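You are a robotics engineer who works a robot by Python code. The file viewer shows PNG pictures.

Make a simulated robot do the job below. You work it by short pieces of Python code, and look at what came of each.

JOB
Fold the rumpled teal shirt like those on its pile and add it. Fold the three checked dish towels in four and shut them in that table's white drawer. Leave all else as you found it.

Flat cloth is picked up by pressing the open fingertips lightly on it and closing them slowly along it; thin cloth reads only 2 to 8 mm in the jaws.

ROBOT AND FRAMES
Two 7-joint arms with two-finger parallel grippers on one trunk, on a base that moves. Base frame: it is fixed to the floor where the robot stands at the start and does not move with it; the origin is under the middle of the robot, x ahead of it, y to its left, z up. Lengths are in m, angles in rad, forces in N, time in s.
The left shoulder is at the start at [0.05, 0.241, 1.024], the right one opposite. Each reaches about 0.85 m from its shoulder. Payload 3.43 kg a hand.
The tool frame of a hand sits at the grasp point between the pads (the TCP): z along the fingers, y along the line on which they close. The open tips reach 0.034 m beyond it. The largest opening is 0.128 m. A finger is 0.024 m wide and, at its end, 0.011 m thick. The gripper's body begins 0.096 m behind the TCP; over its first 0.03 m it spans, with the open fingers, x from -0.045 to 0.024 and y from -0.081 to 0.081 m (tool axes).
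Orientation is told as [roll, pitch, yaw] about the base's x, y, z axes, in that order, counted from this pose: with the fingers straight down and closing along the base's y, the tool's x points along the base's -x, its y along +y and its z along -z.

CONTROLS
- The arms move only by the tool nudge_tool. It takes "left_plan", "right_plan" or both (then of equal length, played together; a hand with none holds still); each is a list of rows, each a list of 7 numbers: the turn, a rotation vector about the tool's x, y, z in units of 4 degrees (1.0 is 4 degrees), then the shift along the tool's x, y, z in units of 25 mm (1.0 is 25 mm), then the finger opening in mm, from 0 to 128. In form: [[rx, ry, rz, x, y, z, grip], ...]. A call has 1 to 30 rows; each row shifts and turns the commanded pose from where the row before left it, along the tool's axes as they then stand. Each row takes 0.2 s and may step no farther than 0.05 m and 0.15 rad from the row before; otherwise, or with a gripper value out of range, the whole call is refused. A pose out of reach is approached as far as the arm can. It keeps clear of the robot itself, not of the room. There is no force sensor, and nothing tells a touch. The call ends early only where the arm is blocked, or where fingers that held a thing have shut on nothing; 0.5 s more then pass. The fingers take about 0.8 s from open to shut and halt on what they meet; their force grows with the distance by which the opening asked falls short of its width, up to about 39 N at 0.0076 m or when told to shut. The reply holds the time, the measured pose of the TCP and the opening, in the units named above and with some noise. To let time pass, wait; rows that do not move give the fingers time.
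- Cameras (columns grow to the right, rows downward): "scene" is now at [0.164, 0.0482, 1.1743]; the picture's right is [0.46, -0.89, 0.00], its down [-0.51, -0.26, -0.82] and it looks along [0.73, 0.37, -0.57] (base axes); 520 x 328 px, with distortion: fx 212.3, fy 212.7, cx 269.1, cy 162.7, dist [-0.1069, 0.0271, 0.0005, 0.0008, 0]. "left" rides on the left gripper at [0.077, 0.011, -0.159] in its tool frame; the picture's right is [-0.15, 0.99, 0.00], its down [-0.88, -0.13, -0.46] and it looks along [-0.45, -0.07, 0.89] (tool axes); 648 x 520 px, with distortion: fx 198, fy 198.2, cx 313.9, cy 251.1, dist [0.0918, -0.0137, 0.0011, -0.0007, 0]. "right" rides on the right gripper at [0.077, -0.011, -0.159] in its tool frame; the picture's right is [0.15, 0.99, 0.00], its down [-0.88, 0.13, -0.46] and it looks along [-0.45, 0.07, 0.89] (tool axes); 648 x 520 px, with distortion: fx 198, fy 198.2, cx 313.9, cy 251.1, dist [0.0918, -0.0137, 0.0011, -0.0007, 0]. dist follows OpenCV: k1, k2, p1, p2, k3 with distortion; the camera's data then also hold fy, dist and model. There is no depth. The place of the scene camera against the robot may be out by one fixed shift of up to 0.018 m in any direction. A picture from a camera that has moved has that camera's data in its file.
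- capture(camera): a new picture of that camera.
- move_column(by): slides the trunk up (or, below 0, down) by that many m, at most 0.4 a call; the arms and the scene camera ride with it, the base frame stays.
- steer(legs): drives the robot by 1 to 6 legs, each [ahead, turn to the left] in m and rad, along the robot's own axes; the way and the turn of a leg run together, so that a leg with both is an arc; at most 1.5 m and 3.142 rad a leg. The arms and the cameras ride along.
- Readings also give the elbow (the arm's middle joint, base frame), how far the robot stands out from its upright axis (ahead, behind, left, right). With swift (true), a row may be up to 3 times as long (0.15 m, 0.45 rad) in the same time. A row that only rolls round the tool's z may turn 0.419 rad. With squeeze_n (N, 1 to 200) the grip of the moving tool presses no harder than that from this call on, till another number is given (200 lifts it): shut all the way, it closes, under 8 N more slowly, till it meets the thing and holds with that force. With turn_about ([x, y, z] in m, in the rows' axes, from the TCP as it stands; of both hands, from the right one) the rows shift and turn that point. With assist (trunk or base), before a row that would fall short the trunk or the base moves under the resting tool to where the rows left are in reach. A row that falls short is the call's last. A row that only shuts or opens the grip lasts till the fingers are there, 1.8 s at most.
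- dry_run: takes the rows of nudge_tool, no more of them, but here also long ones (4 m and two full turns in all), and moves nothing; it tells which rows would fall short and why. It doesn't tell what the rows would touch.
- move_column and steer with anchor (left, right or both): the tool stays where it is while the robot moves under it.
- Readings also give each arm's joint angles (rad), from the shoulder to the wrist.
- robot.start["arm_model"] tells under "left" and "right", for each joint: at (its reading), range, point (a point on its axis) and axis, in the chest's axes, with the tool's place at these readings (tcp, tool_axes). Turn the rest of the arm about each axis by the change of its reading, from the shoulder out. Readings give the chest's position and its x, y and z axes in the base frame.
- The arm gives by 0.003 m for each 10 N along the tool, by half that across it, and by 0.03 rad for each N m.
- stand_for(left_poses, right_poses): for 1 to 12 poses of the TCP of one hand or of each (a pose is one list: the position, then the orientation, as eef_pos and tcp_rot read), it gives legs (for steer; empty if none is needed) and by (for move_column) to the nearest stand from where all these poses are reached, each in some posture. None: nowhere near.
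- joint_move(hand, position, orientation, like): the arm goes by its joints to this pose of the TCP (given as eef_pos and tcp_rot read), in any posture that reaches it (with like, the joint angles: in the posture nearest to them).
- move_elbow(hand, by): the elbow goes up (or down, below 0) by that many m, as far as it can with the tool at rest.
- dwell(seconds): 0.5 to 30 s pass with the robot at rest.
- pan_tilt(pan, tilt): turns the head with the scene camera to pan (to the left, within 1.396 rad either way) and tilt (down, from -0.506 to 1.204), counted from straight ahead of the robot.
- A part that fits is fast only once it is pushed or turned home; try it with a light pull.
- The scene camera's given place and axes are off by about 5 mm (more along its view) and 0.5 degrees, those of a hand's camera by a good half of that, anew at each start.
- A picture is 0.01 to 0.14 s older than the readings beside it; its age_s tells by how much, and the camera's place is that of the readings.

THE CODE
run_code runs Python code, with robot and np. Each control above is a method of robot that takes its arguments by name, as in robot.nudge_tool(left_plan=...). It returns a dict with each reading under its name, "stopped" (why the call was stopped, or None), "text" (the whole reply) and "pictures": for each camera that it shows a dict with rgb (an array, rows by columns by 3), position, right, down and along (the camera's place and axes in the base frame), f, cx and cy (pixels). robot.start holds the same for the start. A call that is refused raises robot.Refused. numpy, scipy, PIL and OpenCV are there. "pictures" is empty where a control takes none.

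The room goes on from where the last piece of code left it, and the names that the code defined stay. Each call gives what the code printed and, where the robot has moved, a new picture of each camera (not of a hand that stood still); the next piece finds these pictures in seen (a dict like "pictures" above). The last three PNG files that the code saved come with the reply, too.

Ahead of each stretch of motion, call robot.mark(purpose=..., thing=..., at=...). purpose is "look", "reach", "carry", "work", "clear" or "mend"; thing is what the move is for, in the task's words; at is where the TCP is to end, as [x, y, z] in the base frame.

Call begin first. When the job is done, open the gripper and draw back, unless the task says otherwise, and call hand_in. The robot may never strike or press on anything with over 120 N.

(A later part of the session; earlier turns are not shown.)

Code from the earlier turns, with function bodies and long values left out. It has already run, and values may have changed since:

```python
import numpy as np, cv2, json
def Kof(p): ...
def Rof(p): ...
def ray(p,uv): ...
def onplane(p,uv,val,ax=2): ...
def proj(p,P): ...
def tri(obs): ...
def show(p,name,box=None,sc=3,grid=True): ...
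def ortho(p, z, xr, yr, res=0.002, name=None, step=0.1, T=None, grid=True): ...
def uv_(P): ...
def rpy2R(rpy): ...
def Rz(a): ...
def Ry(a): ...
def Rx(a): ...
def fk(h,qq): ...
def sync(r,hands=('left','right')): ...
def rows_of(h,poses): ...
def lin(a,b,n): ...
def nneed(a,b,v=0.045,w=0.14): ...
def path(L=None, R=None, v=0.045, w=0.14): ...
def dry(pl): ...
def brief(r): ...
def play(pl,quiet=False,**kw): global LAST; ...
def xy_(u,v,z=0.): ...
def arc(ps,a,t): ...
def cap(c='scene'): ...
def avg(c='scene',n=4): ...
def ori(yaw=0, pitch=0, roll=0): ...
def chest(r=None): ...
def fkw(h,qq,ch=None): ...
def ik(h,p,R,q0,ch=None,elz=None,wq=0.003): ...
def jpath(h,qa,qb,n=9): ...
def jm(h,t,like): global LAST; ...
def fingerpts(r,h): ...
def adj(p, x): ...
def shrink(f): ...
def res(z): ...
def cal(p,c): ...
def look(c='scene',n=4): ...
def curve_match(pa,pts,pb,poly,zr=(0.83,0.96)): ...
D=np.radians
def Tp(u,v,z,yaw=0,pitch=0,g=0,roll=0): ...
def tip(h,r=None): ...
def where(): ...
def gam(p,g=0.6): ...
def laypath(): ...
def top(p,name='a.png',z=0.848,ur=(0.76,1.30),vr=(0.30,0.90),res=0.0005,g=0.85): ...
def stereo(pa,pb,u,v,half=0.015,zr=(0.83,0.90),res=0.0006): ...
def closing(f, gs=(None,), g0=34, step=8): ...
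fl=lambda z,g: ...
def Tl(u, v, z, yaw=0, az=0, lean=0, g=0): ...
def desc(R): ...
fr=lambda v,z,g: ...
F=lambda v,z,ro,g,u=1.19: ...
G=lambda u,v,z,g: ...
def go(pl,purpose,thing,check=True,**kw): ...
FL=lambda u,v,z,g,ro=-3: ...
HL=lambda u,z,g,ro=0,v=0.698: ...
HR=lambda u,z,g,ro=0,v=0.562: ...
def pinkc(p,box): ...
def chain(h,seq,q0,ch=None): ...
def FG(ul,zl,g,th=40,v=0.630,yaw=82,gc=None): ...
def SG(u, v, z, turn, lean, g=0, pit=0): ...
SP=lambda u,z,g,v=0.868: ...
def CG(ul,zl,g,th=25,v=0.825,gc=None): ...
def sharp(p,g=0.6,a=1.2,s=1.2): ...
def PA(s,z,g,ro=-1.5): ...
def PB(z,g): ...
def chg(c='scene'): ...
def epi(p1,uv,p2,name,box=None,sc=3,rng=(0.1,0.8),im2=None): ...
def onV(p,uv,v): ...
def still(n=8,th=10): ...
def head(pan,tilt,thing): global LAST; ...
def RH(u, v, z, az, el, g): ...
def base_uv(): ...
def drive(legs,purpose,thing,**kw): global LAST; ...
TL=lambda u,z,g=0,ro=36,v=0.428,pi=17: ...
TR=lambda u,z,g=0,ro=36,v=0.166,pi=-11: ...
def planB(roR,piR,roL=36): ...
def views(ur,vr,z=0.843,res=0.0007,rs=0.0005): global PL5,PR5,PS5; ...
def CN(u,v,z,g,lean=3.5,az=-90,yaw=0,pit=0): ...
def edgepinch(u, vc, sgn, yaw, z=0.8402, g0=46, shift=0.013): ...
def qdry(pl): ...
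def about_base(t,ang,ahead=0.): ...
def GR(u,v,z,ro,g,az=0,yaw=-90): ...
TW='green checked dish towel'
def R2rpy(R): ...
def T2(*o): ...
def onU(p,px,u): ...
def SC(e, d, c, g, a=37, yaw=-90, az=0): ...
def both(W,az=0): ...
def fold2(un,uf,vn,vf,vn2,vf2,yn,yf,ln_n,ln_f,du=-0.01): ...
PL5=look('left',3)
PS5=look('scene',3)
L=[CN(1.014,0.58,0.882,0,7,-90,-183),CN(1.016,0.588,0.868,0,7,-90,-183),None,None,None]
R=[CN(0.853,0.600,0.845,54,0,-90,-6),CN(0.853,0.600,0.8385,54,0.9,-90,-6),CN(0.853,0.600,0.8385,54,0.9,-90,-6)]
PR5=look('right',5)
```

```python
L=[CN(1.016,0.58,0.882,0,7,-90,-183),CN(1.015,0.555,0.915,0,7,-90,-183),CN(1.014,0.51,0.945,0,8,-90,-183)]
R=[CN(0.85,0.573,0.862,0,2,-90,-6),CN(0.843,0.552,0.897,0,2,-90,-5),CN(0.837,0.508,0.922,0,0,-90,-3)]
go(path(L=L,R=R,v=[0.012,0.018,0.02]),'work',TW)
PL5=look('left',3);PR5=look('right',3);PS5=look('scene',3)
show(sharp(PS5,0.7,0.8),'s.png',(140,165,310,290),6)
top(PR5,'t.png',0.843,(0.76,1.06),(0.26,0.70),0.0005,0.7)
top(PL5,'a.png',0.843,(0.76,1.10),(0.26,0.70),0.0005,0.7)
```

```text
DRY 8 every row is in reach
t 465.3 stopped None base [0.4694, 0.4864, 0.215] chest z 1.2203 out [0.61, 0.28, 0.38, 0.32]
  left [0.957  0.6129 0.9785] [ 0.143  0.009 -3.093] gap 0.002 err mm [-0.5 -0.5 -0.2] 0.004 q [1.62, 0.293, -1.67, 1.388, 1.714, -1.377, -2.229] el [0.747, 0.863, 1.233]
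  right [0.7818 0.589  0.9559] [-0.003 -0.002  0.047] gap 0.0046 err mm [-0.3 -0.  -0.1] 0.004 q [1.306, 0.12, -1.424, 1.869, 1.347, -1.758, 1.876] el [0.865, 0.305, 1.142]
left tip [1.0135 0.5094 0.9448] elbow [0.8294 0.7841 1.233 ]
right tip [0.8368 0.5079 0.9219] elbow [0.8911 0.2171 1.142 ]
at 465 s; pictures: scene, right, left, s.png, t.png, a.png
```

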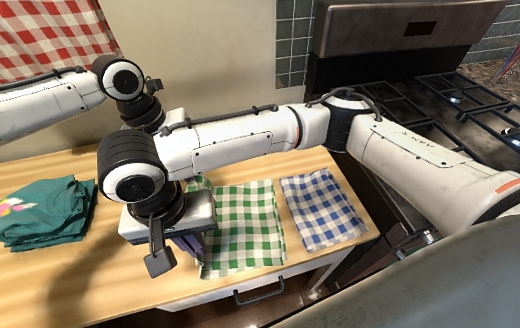

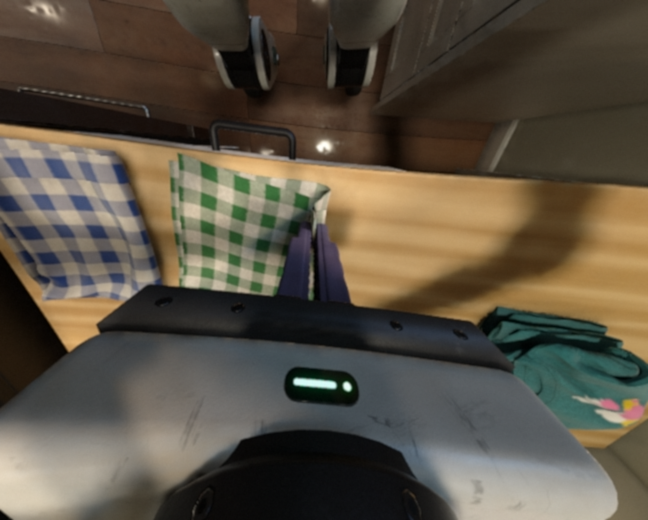

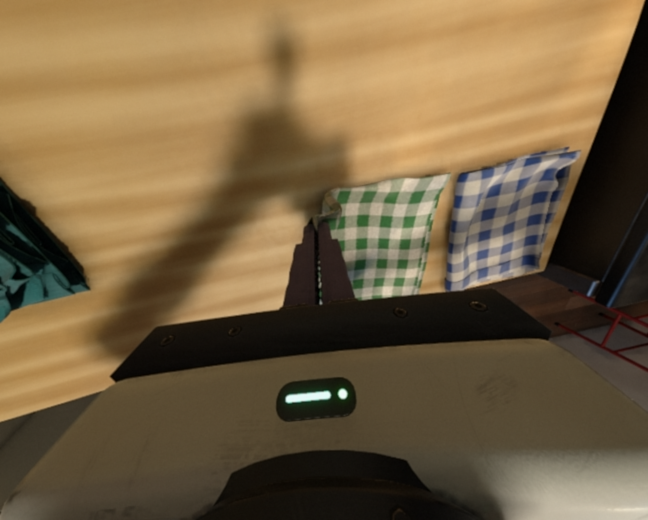

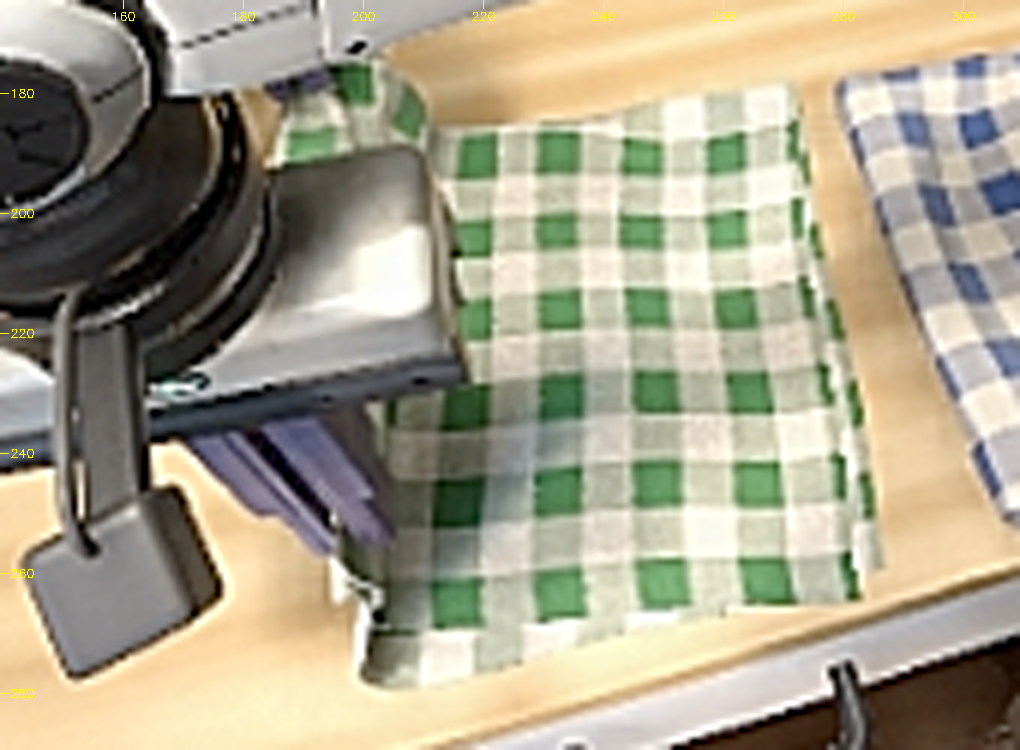

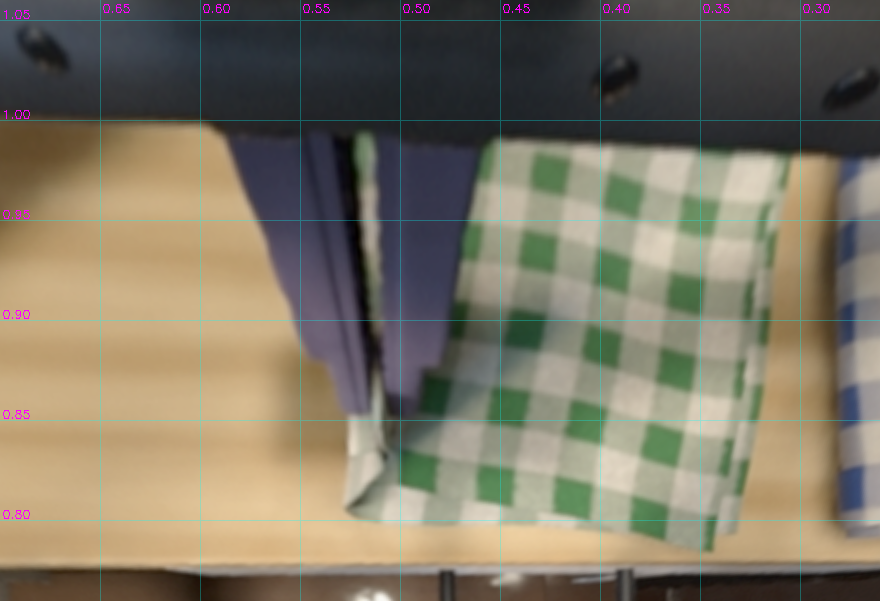

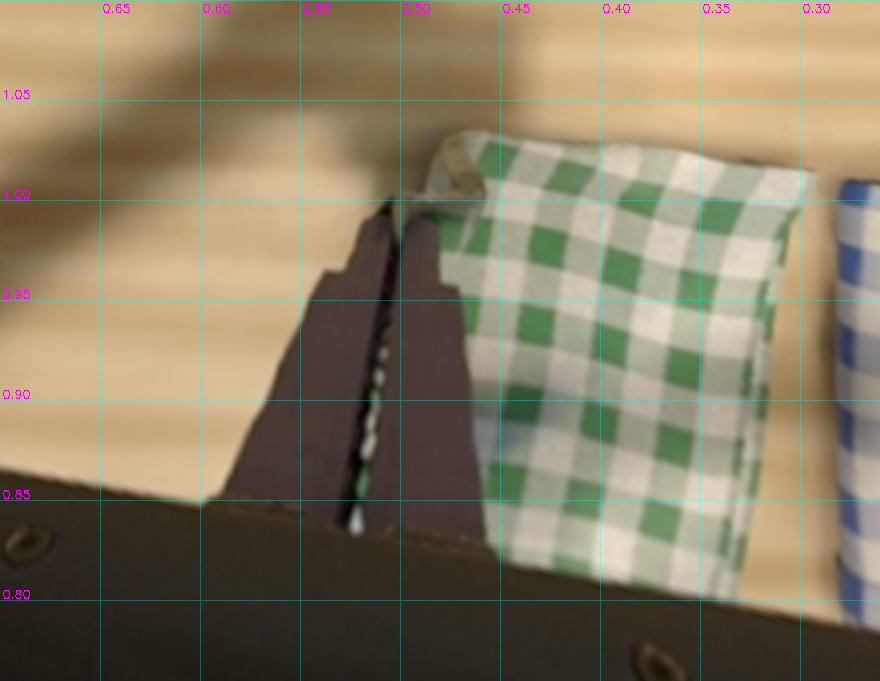

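```python
L=[CN(1.008,0.45,0.948,0,11,-90,-185),CN(1.003,0.385,0.918,0,14,-90,-188),CN(1.001,0.351,0.88,0,15,-90,-190),CN(1.001,0.342,0.862,0,15,-90,-190)]
R=[CN(0.832,0.468,0.922,0,4,90,-6),CN(0.829,0.428,0.902,0,8,90,-8),CN(0.828,0.406,0.877,0,10,90,-10),CN(0.828,0.400,0.864,0,10,90,-10)]
go(path(L=L,R=R,v=[0.022,0.022,0.018,0.01]),'work',TW)
views((0.76,1.08),(0.24,0.56),z=0.848)
```

```text
DRY 13 every row is in reach
t 468.5 stopped None base [0.4694, 0.4863, 0.215] chest z 1.2147 out [0.57, 0.28, 0.3, 0.48]
  left [0.9597 0.4482 0.8939] [0.258 0.045 3.074] gap 0.0023 err mm [-1.3 -0.8 -0.9] 0.001 q [1.433, -0.099, -1.691, 1.084, 1.63, -1.183, -2.265] el [0.773, 0.745, 1.17]
  right [0.7851 0.4739 0.8975] [ 0.168  0.028 -0.077] gap 0.0046 err mm [ 0.6 -0.9  0. ] 0.007 q [1.134, 0.66, -1.457, 2.269, 1.187, -1.499, 1.862] el [0.834, 0.138, 1.108]
left tip [0.9997 0.3414 0.8611] elbow [0.8435 0.6641 1.17  ]
right tip [0.8286 0.3989 0.864 ] elbow [0.8436 0.054  1.108 ]
at 468 s; pictures: scene, right, left, t.png, a.png
```

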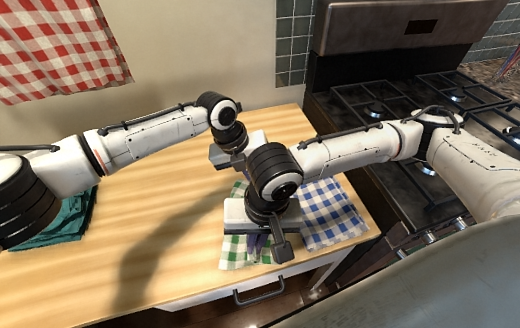

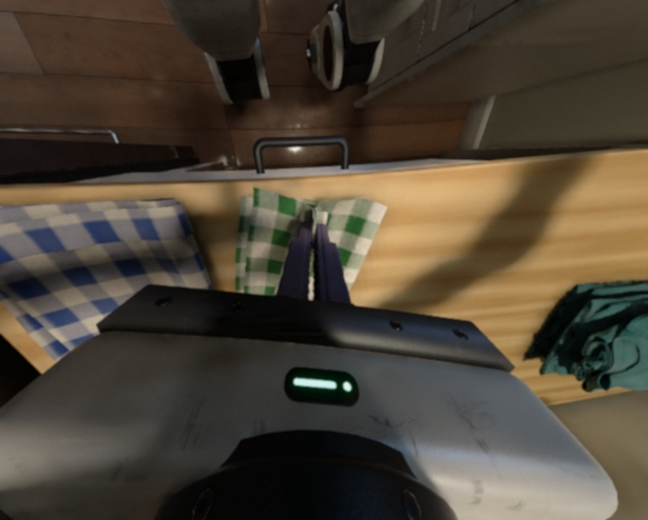

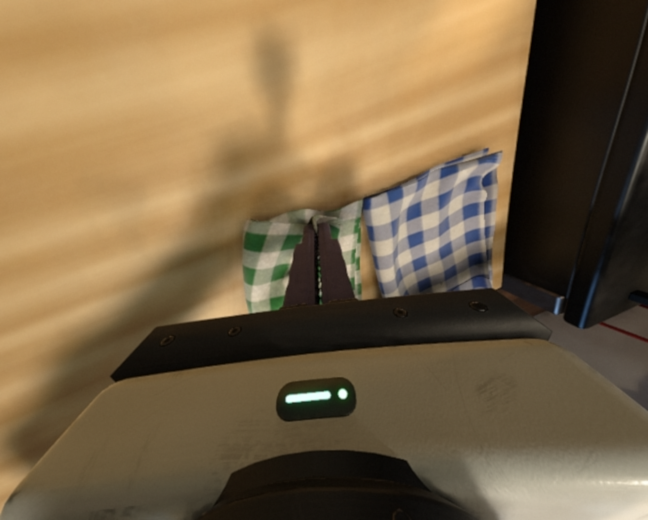

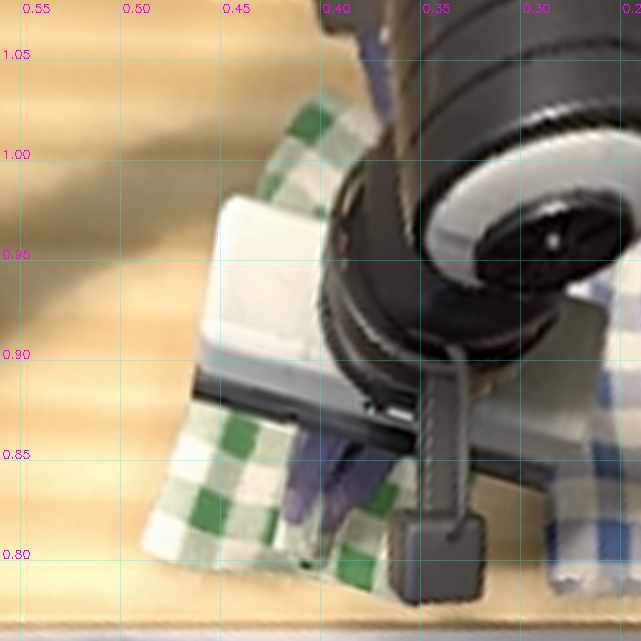

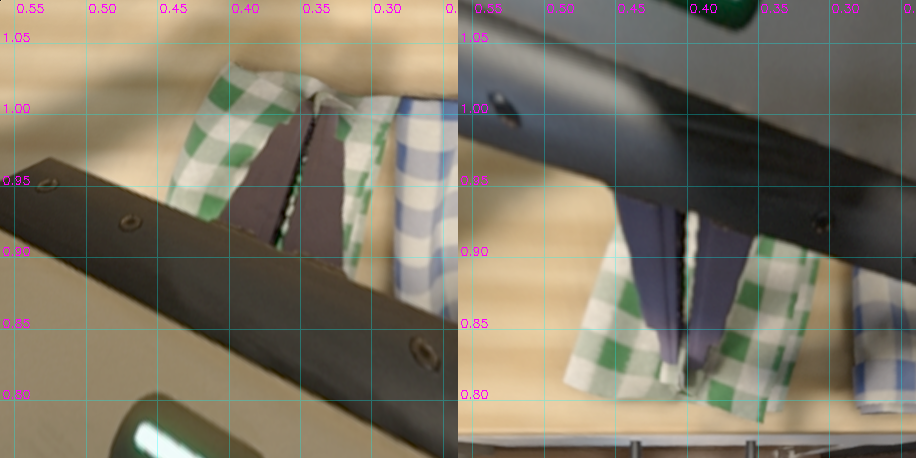

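```python
PL5=look('left',6);PS5=look('scene',5)
show(sharp(PL5,0.55,0.8),'l.png',(230,185,380,315),7)
show(sharp(PS5,0.7,0.8),'s.png',(200,160,320,285),7)
```

```text
at 468 s; pictures: l.png, s.png
```

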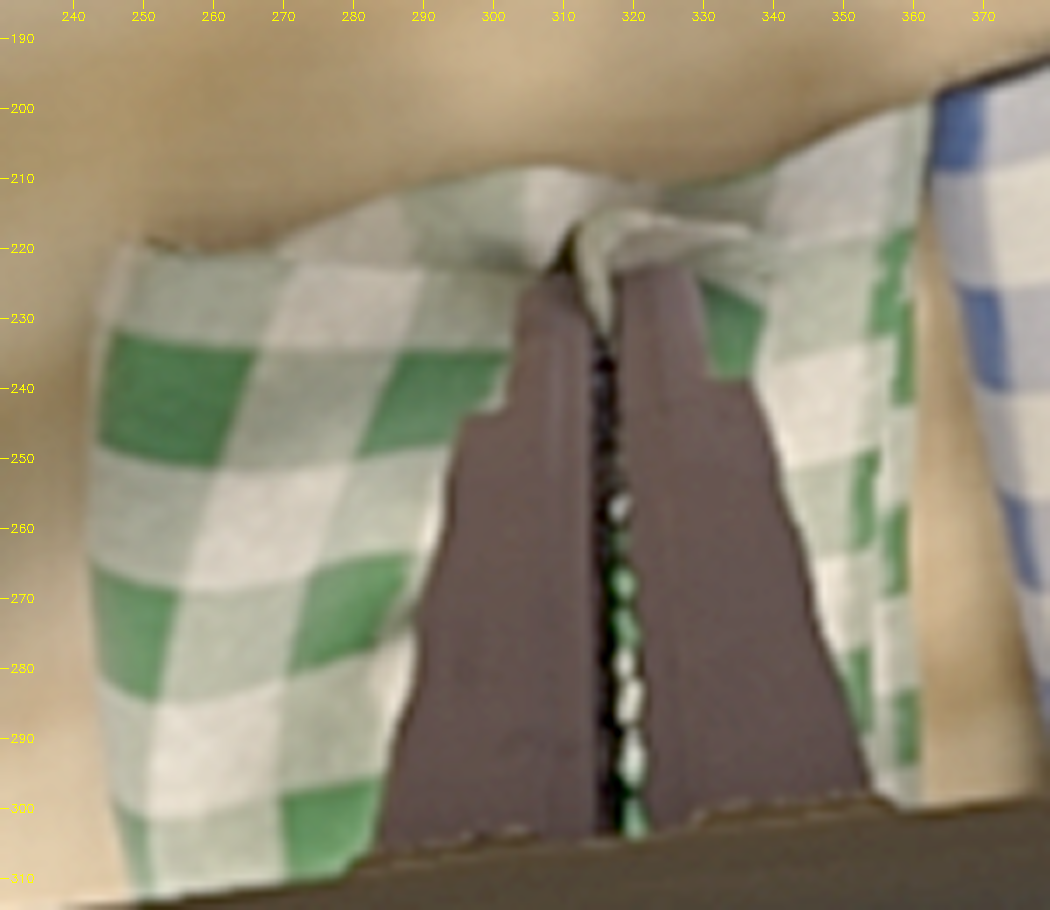

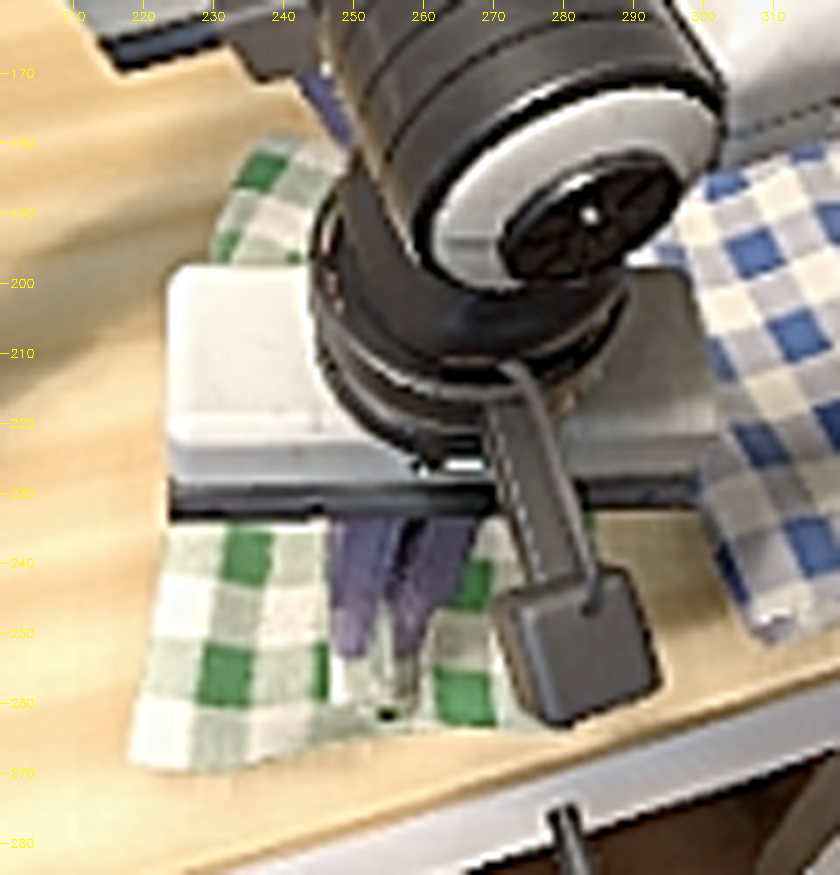

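```python
L=[CN(1.002,0.365,0.90,0,11,-90,-188),CN(1.006,0.43,0.945,0,3,-90,-186),CN(1.010,0.505,0.955,0,8,90,-184)]
R=[CN(0.829,0.415,0.888,0,9,90,-9),CN(0.831,0.455,0.915,0,5,90,-7),CN(0.835,0.495,0.922,0,2,90,-5)]
go(path(L=L,R=R,v=[0.018,0.022,0.02],w=0.08),'mend',TW)
PL5=look('left',4);PS5=look('scene',4)
show(sharp(PL5,0.55,0.8),'l.png',(280,160,470,315),5)
show(sharp(PS5,0.7,0.8),'s.png',(160,150,320,285),6)
top(PL5,'a.png',0.843,(0.76,1.10),(0.26,0.60),0.0005,0.7)
```

```text
DRY 11 every row is in reach
t 471.1 stopped None base [0.4694, 0.4863, 0.215] chest z 1.2141 out [0.6, 0.28, 0.3, 0.34]
  left [0.9545 0.5978 0.9883] [-0.143 -0.014 -3.114] gap 0.002 err mm [-0.5 -0.8 -0.4] 0.007 q [1.709, 0.061, -1.751, 1.241, 1.688, -1.581, -2.168] el [0.768, 0.795, 1.253]
  right [0.7809 0.574  0.9558] [0.03  0.    0.014] gap 0.0046 err mm [-0.6 -0.7 -0.2] 0.006 q [1.318, 0.188, -1.417, 1.951, 1.367, -1.728, 1.922] el [0.869, 0.284, 1.14]
left tip [1.0093 0.5044 0.9547] elbow [0.8435 0.7144 1.253 ]
right tip [0.8344 0.4942 0.9218] elbow [0.893  0.1958 1.14  ]
at 472 s; pictures: scene, right, left, l.png, s.png, a.png
```

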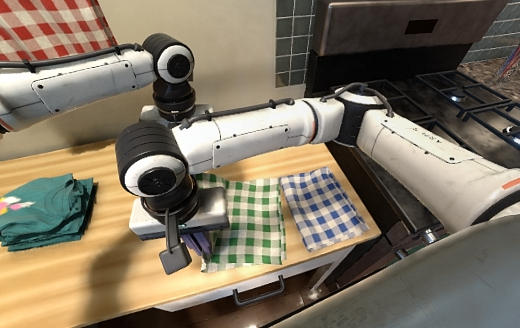

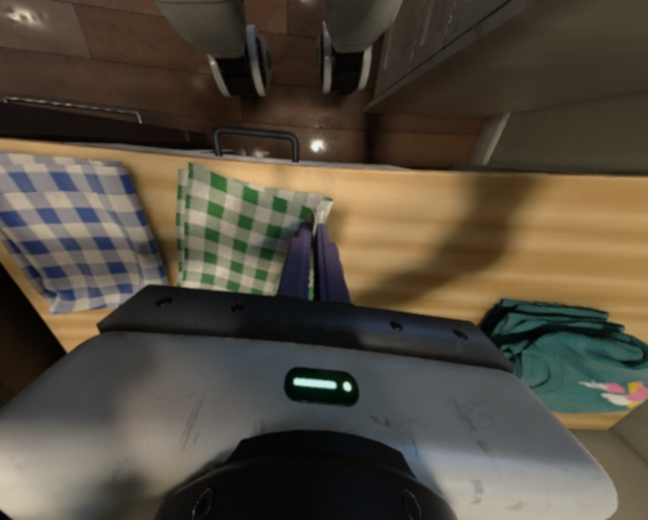

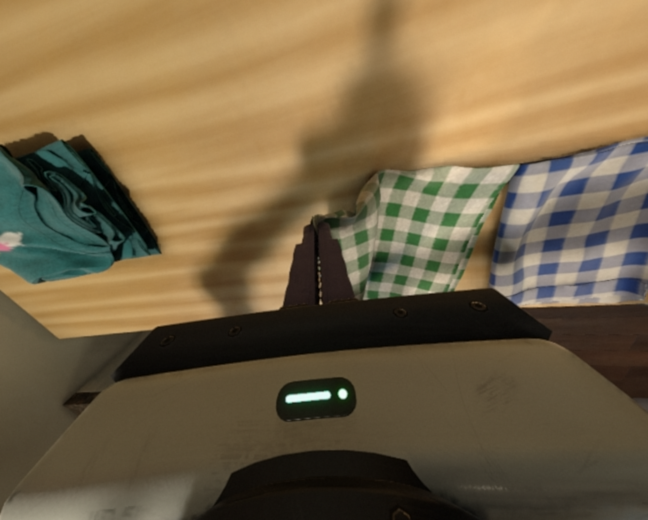

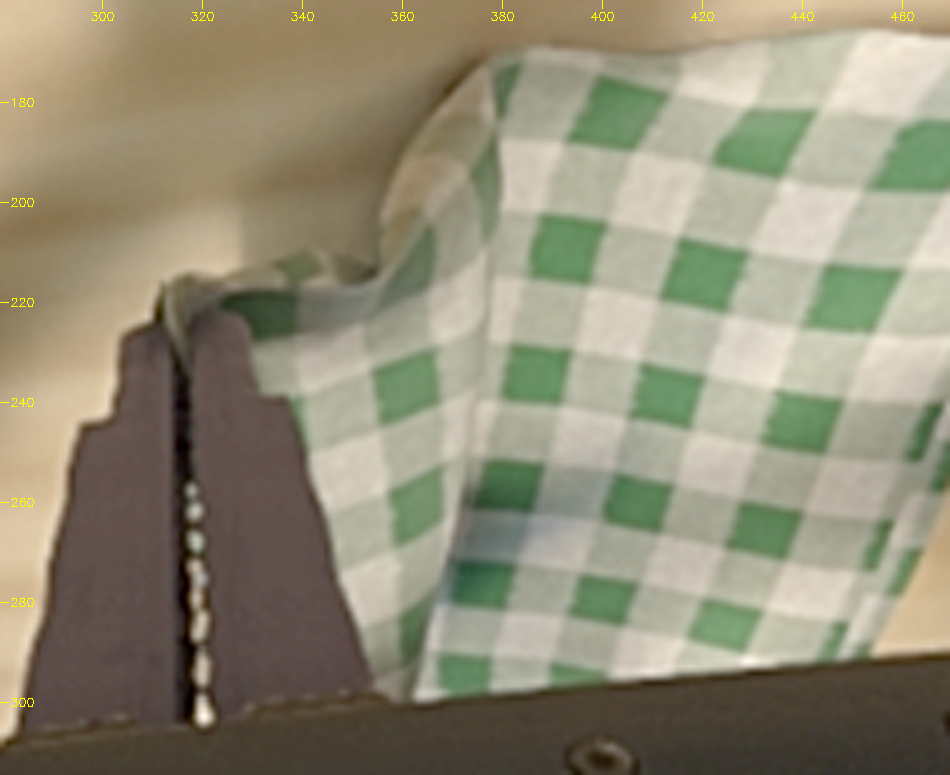

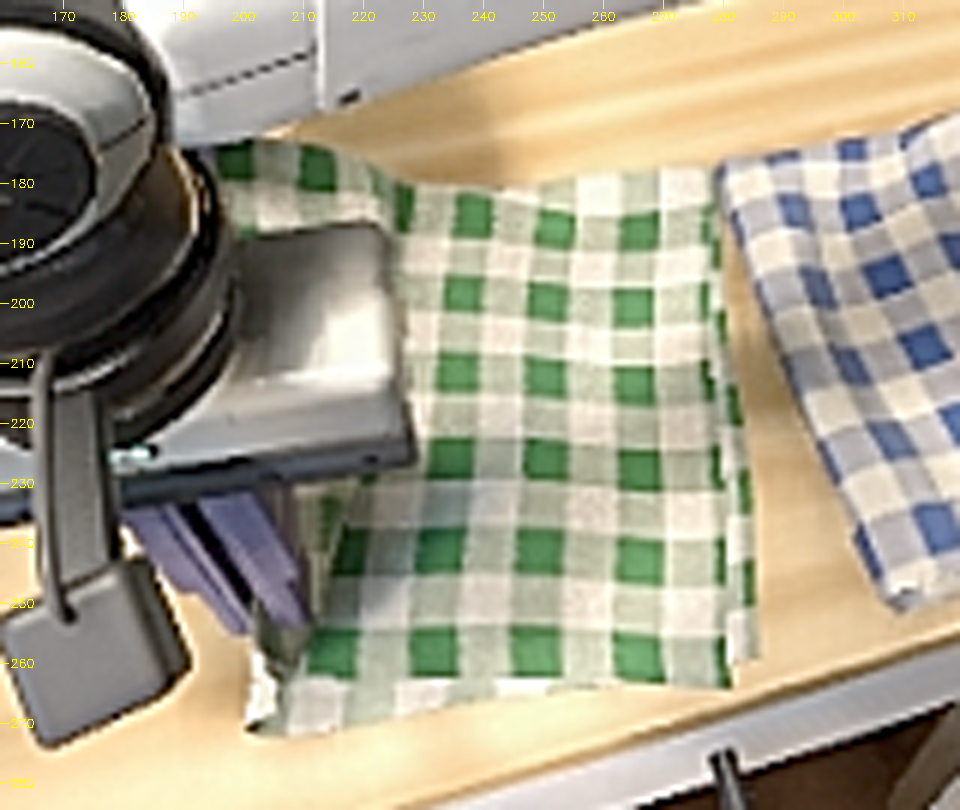

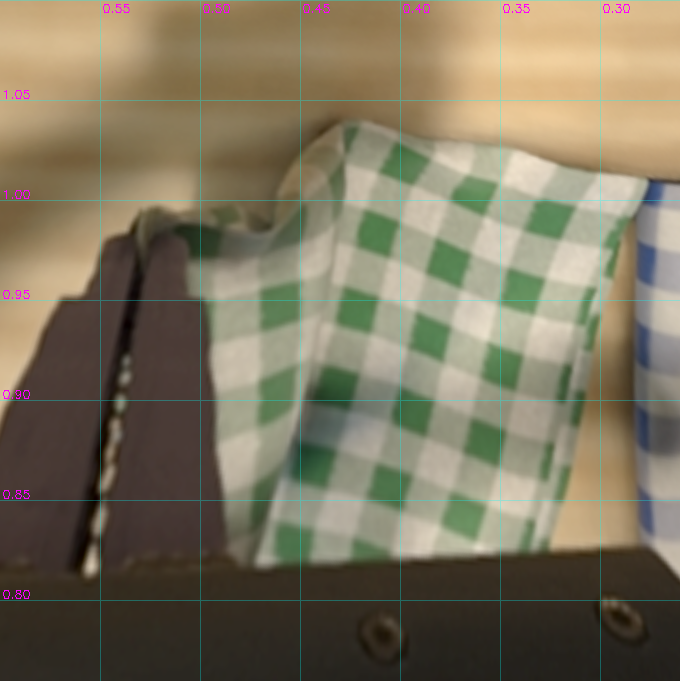

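```python
L=[CN(1.011,0.455,0.952,0,4,90,-188),CN(1.012,0.402,0.925,0,5,-90,-191),CN(1.013,0.374,0.892,0,9,-90,-194),CN(1.013,0.367,0.874,0,10,-90,-194)]
R=[CN(0.834,0.462,0.919,0,5,90,-8),CN(0.833,0.426,0.90,0,9,90,-11),CN(0.833,0.405,0.877,0,13,90,-13),CN(0.833,0.399,0.864,0,14,90,-13)]
go(path(L=L,R=R,v=[0.02,0.022,0.018,0.01],w=0.08),'work',TW)
PL5=look('left',4);PR5=look('right',4)
show(sharp(PL5,0.55,0.8),'l.png',(220,175,400,315),6)
show(sharp(PR5,0.55,0.8),'r.png',(220,175,400,315),6)
```

```text
DRY 11 every row is in reach
t 475.1 stopped None base [0.4694, 0.4863, 0.215] chest z 1.2136 out [0.58, 0.28, 0.3, 0.5]
  left [0.9696 0.471  0.9064] [0.168 0.04  3.002] gap 0.002 err mm [-1.1 -1.2 -1.1] 0.003 q [1.473, -0.117, -1.689, 1.03, 1.634, -1.283, -2.361] el [0.775, 0.739, 1.182]
  right [0.7893 0.4718 0.897 ] [ 0.23   0.052 -0.12 ] gap 0.0046 err mm [-0.5 -0.2  0. ] 0.009 q [1.094, 0.726, -1.419, 2.286, 1.178, -1.433, 1.854] el [0.822, 0.118, 1.104]
left tip [1.0117 0.366  0.8729] elbow [0.8449 0.6579 1.182 ]
right tip [0.8325 0.3986 0.8639] elbow [0.8297 0.0353 1.104 ]
at 475 s; pictures: scene, right, left, l.png, r.png
```

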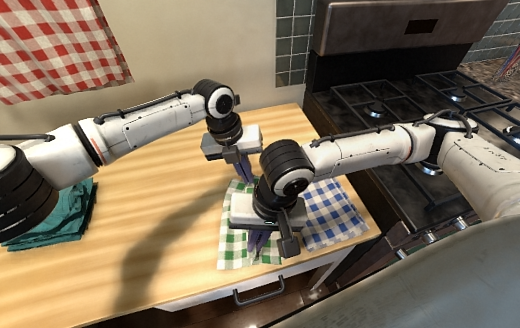

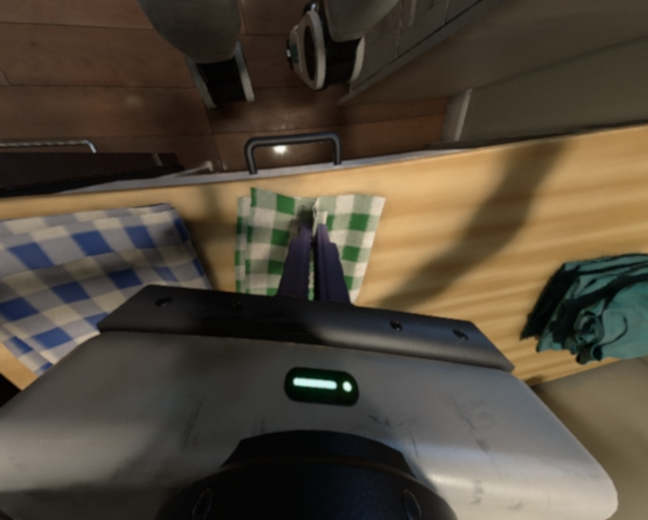

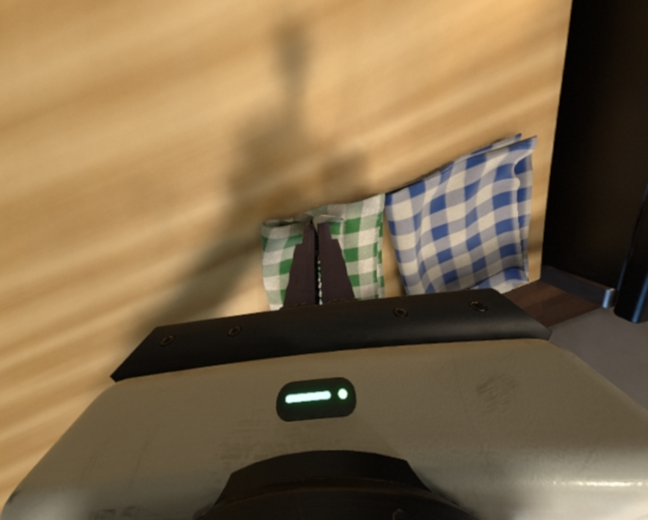

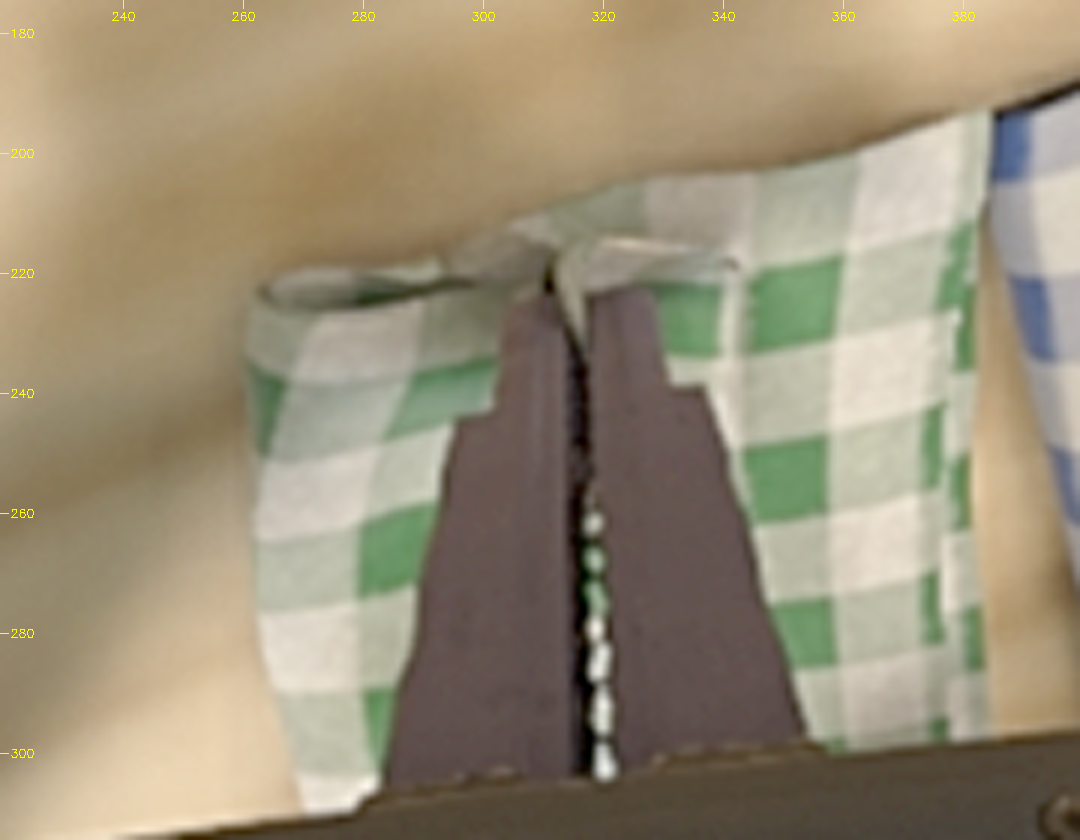

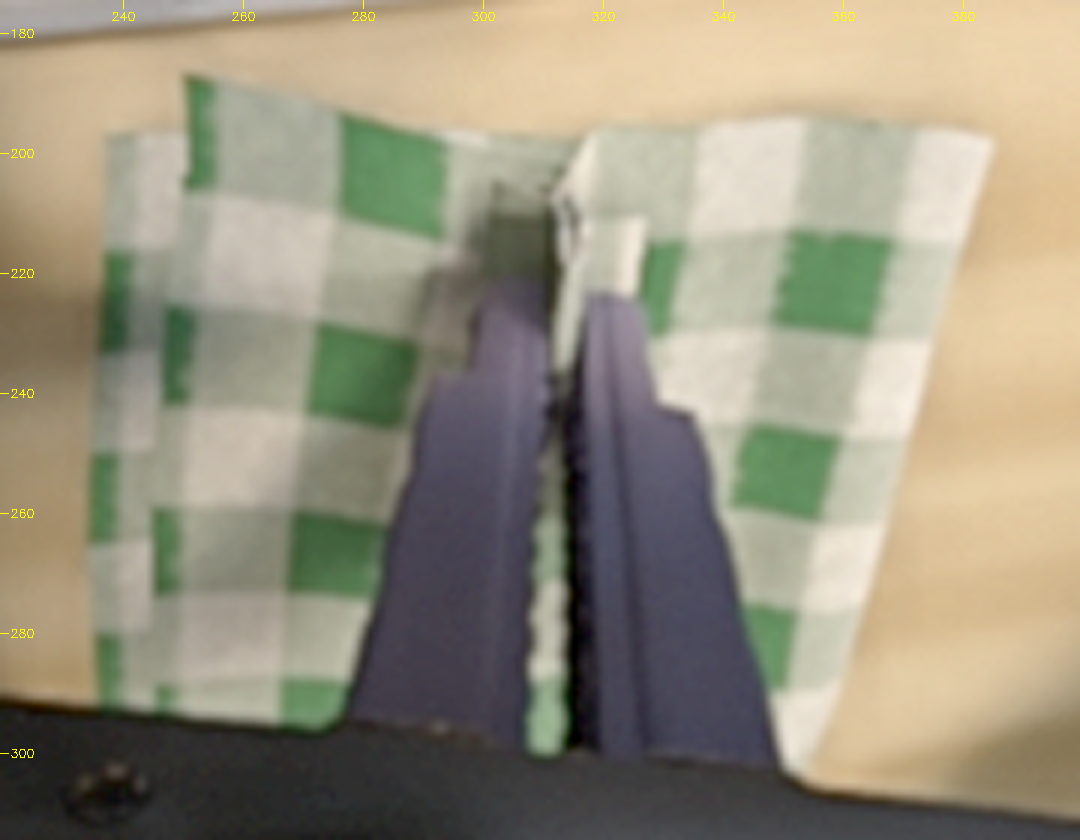

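```python
nn=np.array([0.235,0.972])
def along(p,s): return (p[0]-s*nn[0],p[1]-s*nn[1])
pf=(1.013,0.367);pn=(0.833,0.399)
L=[CN(*along(pf,0.008),0.876,18,10,-90,-194),CN(*along(pf,0.019),0.877,40,11,-90,-194),CN(*along(pf,0.034),0.875,50,14,-90,-194)]
R=[CN(*along(pn,0.007),0.866,18,9,90,-13),CN(*along(pn,0.018),0.866,40,3,90,-13),CN(*along(pn,0.036),0.864,56,2,-90,-13)]
go(path(L=L,R=R,v=0.009,w=0.08),'work',TW)
PL5=look('left',4);PR5=look('right',4)
show(sharp(PL5,0.55,0.8),'l.png',(220,175,400,315),6)
show(sharp(PR5,0.55,0.8),'r.png',(240,175,420,315),6)
```

```text
DRY 6 every row is in reach
t 476.8 stopped None base [0.4694, 0.4863, 0.215] chest z 1.2126 out [0.57, 0.28, 0.3, 0.46]
  left [0.9654 0.4401 0.9076] [0.239 0.063 3.007] gap 0.0499 err mm [-0.4 -0.7 -0.4] 0.005 q [1.466, -0.143, -1.686, 1.035, 1.653, -1.215, -2.339] el [0.775, 0.732, 1.179]
  right [0.7837 0.4449 0.8984] [-0.031 -0.007 -0.124] gap 0.0565 err mm [-0.3 -0.8  0.4] 0.004 q [1.18, 0.59, -1.484, 2.248, 1.239, -1.7, 1.965] el [0.844, 0.159, 1.112]
left tip [1.0047 0.3332 0.8746] elbow [0.8442 0.651  1.179 ]
right tip [0.8242 0.3634 0.8644] elbow [0.8557 0.0739 1.112 ]
at 477 s; pictures: scene, right, left, l.png, r.png
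```

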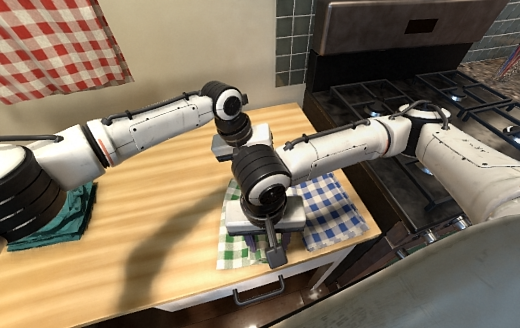

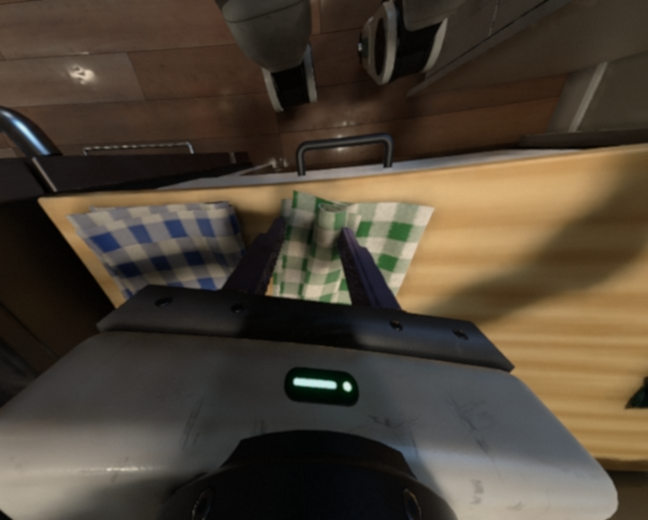

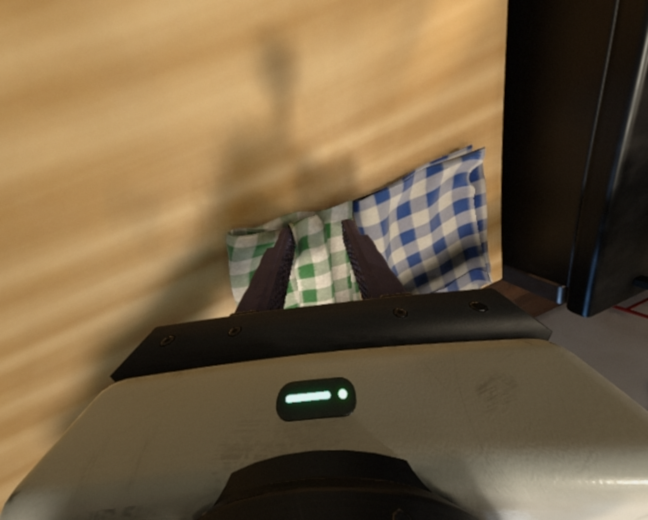

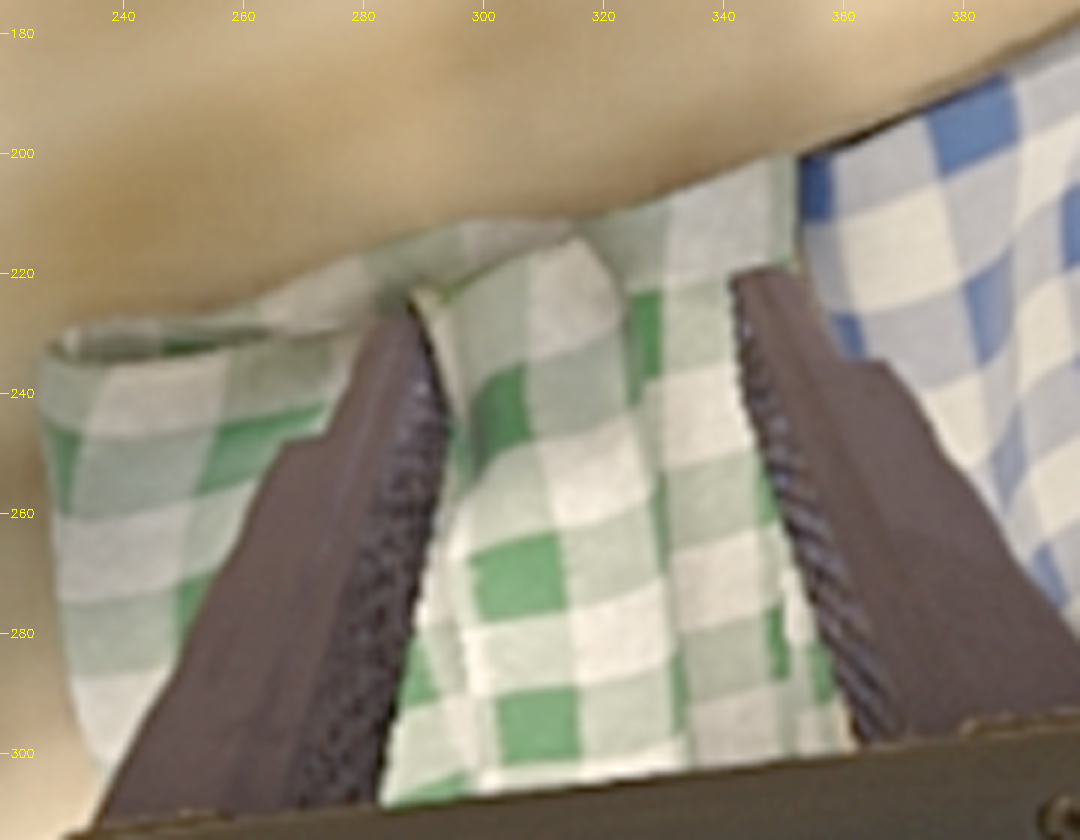

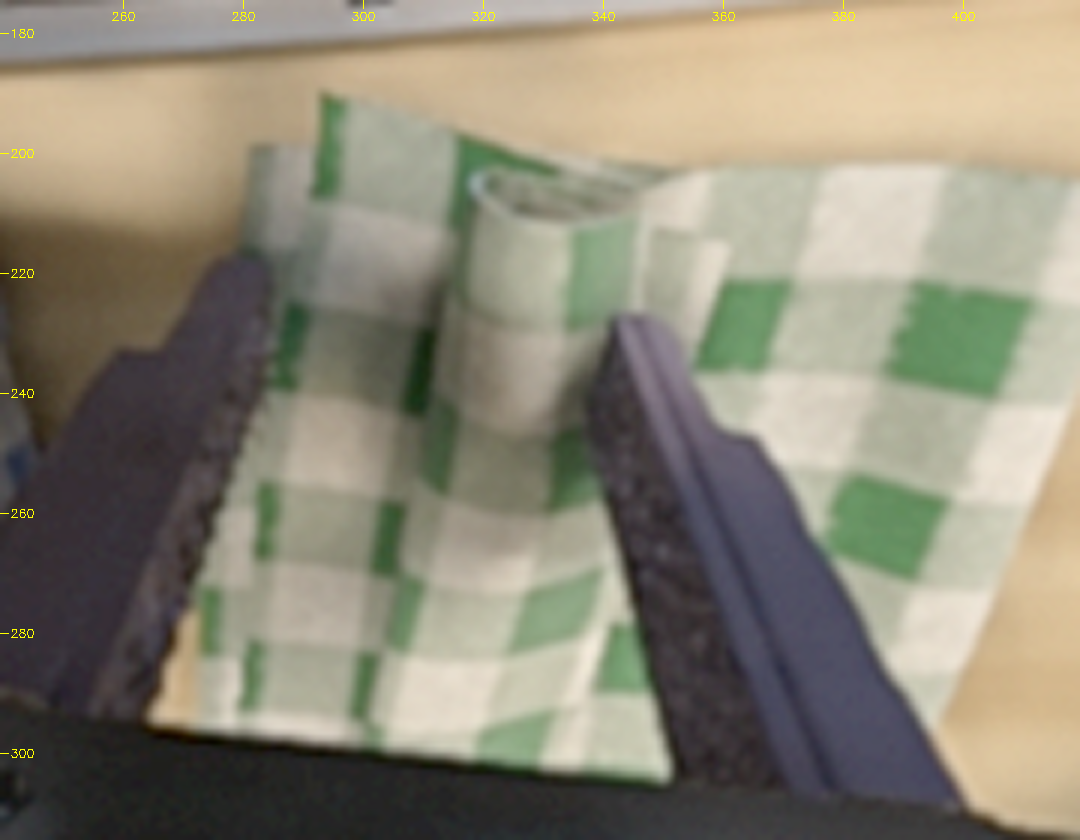

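```python
def PAD(p,s,zp,g,lean,yaw,az=None):
    # trailing (+n) pad edge at p - s*n, height zp
    a=D(lean);q=along(p,s+g/2000*np.cos(a))
    return CN(q[0],q[1],zp+g/2000*np.sin(a),g,lean,-103.6 if az is None else az,yaw)
pf=(1.011,0.357);pn=(0.831,0.390)
L=[PAD(pf,-0.002,0.869,50,14,-194),PAD(pf,-0.004,0.867,50,14,-194),PAD(pf,-0.004,0.866,50,14,-194),PAD(pf,0.035,0.866,50,19,-194),PAD(pf,0.07,0.868,50,24,-194)]
R=[PAD(pn,-0.004,0.871,50,6,-13),PAD(pn,-0.025,0.869,50,8,-13),PAD(pn,-0.026,0.855,50,8,-13),PAD(pn,0.025,0.855,50,11,-13),PAD(pn,0.06,0.859,50,14,-13)]
go(path(L=L,R=R,v=[0.012,0.022,0.012,0.013,0.013],w=0.08),'work',TW)
PL5=look('left',4);PR5=look('right',4)
show(sharp(PL5,0.55,0.8),'l.png',(170,175,400,315),5)
show(sharp(PR5,0.55,0.8),'r.png',(260,175,490,315),5)
```

```text
DRY 13 every row is in reach
t 480.0 stopped None base [0.4694, 0.4863, 0.215] chest z 1.2139 out [0.57, 0.28, 0.3, 0.46]
  left [0.9589 0.3766 0.9085] [0.419 0.002 3.   ] gap 0.0499 err mm [-0.6 -1.3 -0.7] 0.002 q [1.374, -0.271, -1.58, 0.822, 1.728, -1.197, -2.471] el [0.769, 0.691, 1.156]
  right [0.7771 0.3948 0.8975] [-0.243  0.002 -0.126] gap 0.0505 err mm [-0.4 -0.9 -0.5] 0.002 q [1.335, 0.595, -1.669, 2.238, 1.377, -1.735, 2.004] el [0.855, 0.16, 1.15]
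left tip [0.9885 0.2655 0.8774] elbow [0.8341 0.6108 1.156 ]
right tip [0.8107 0.3073 0.8645] elbow [0.8667 0.0738 1.15  ]
at 480 s; pictures: scene, right, left, l.png, r.png
```

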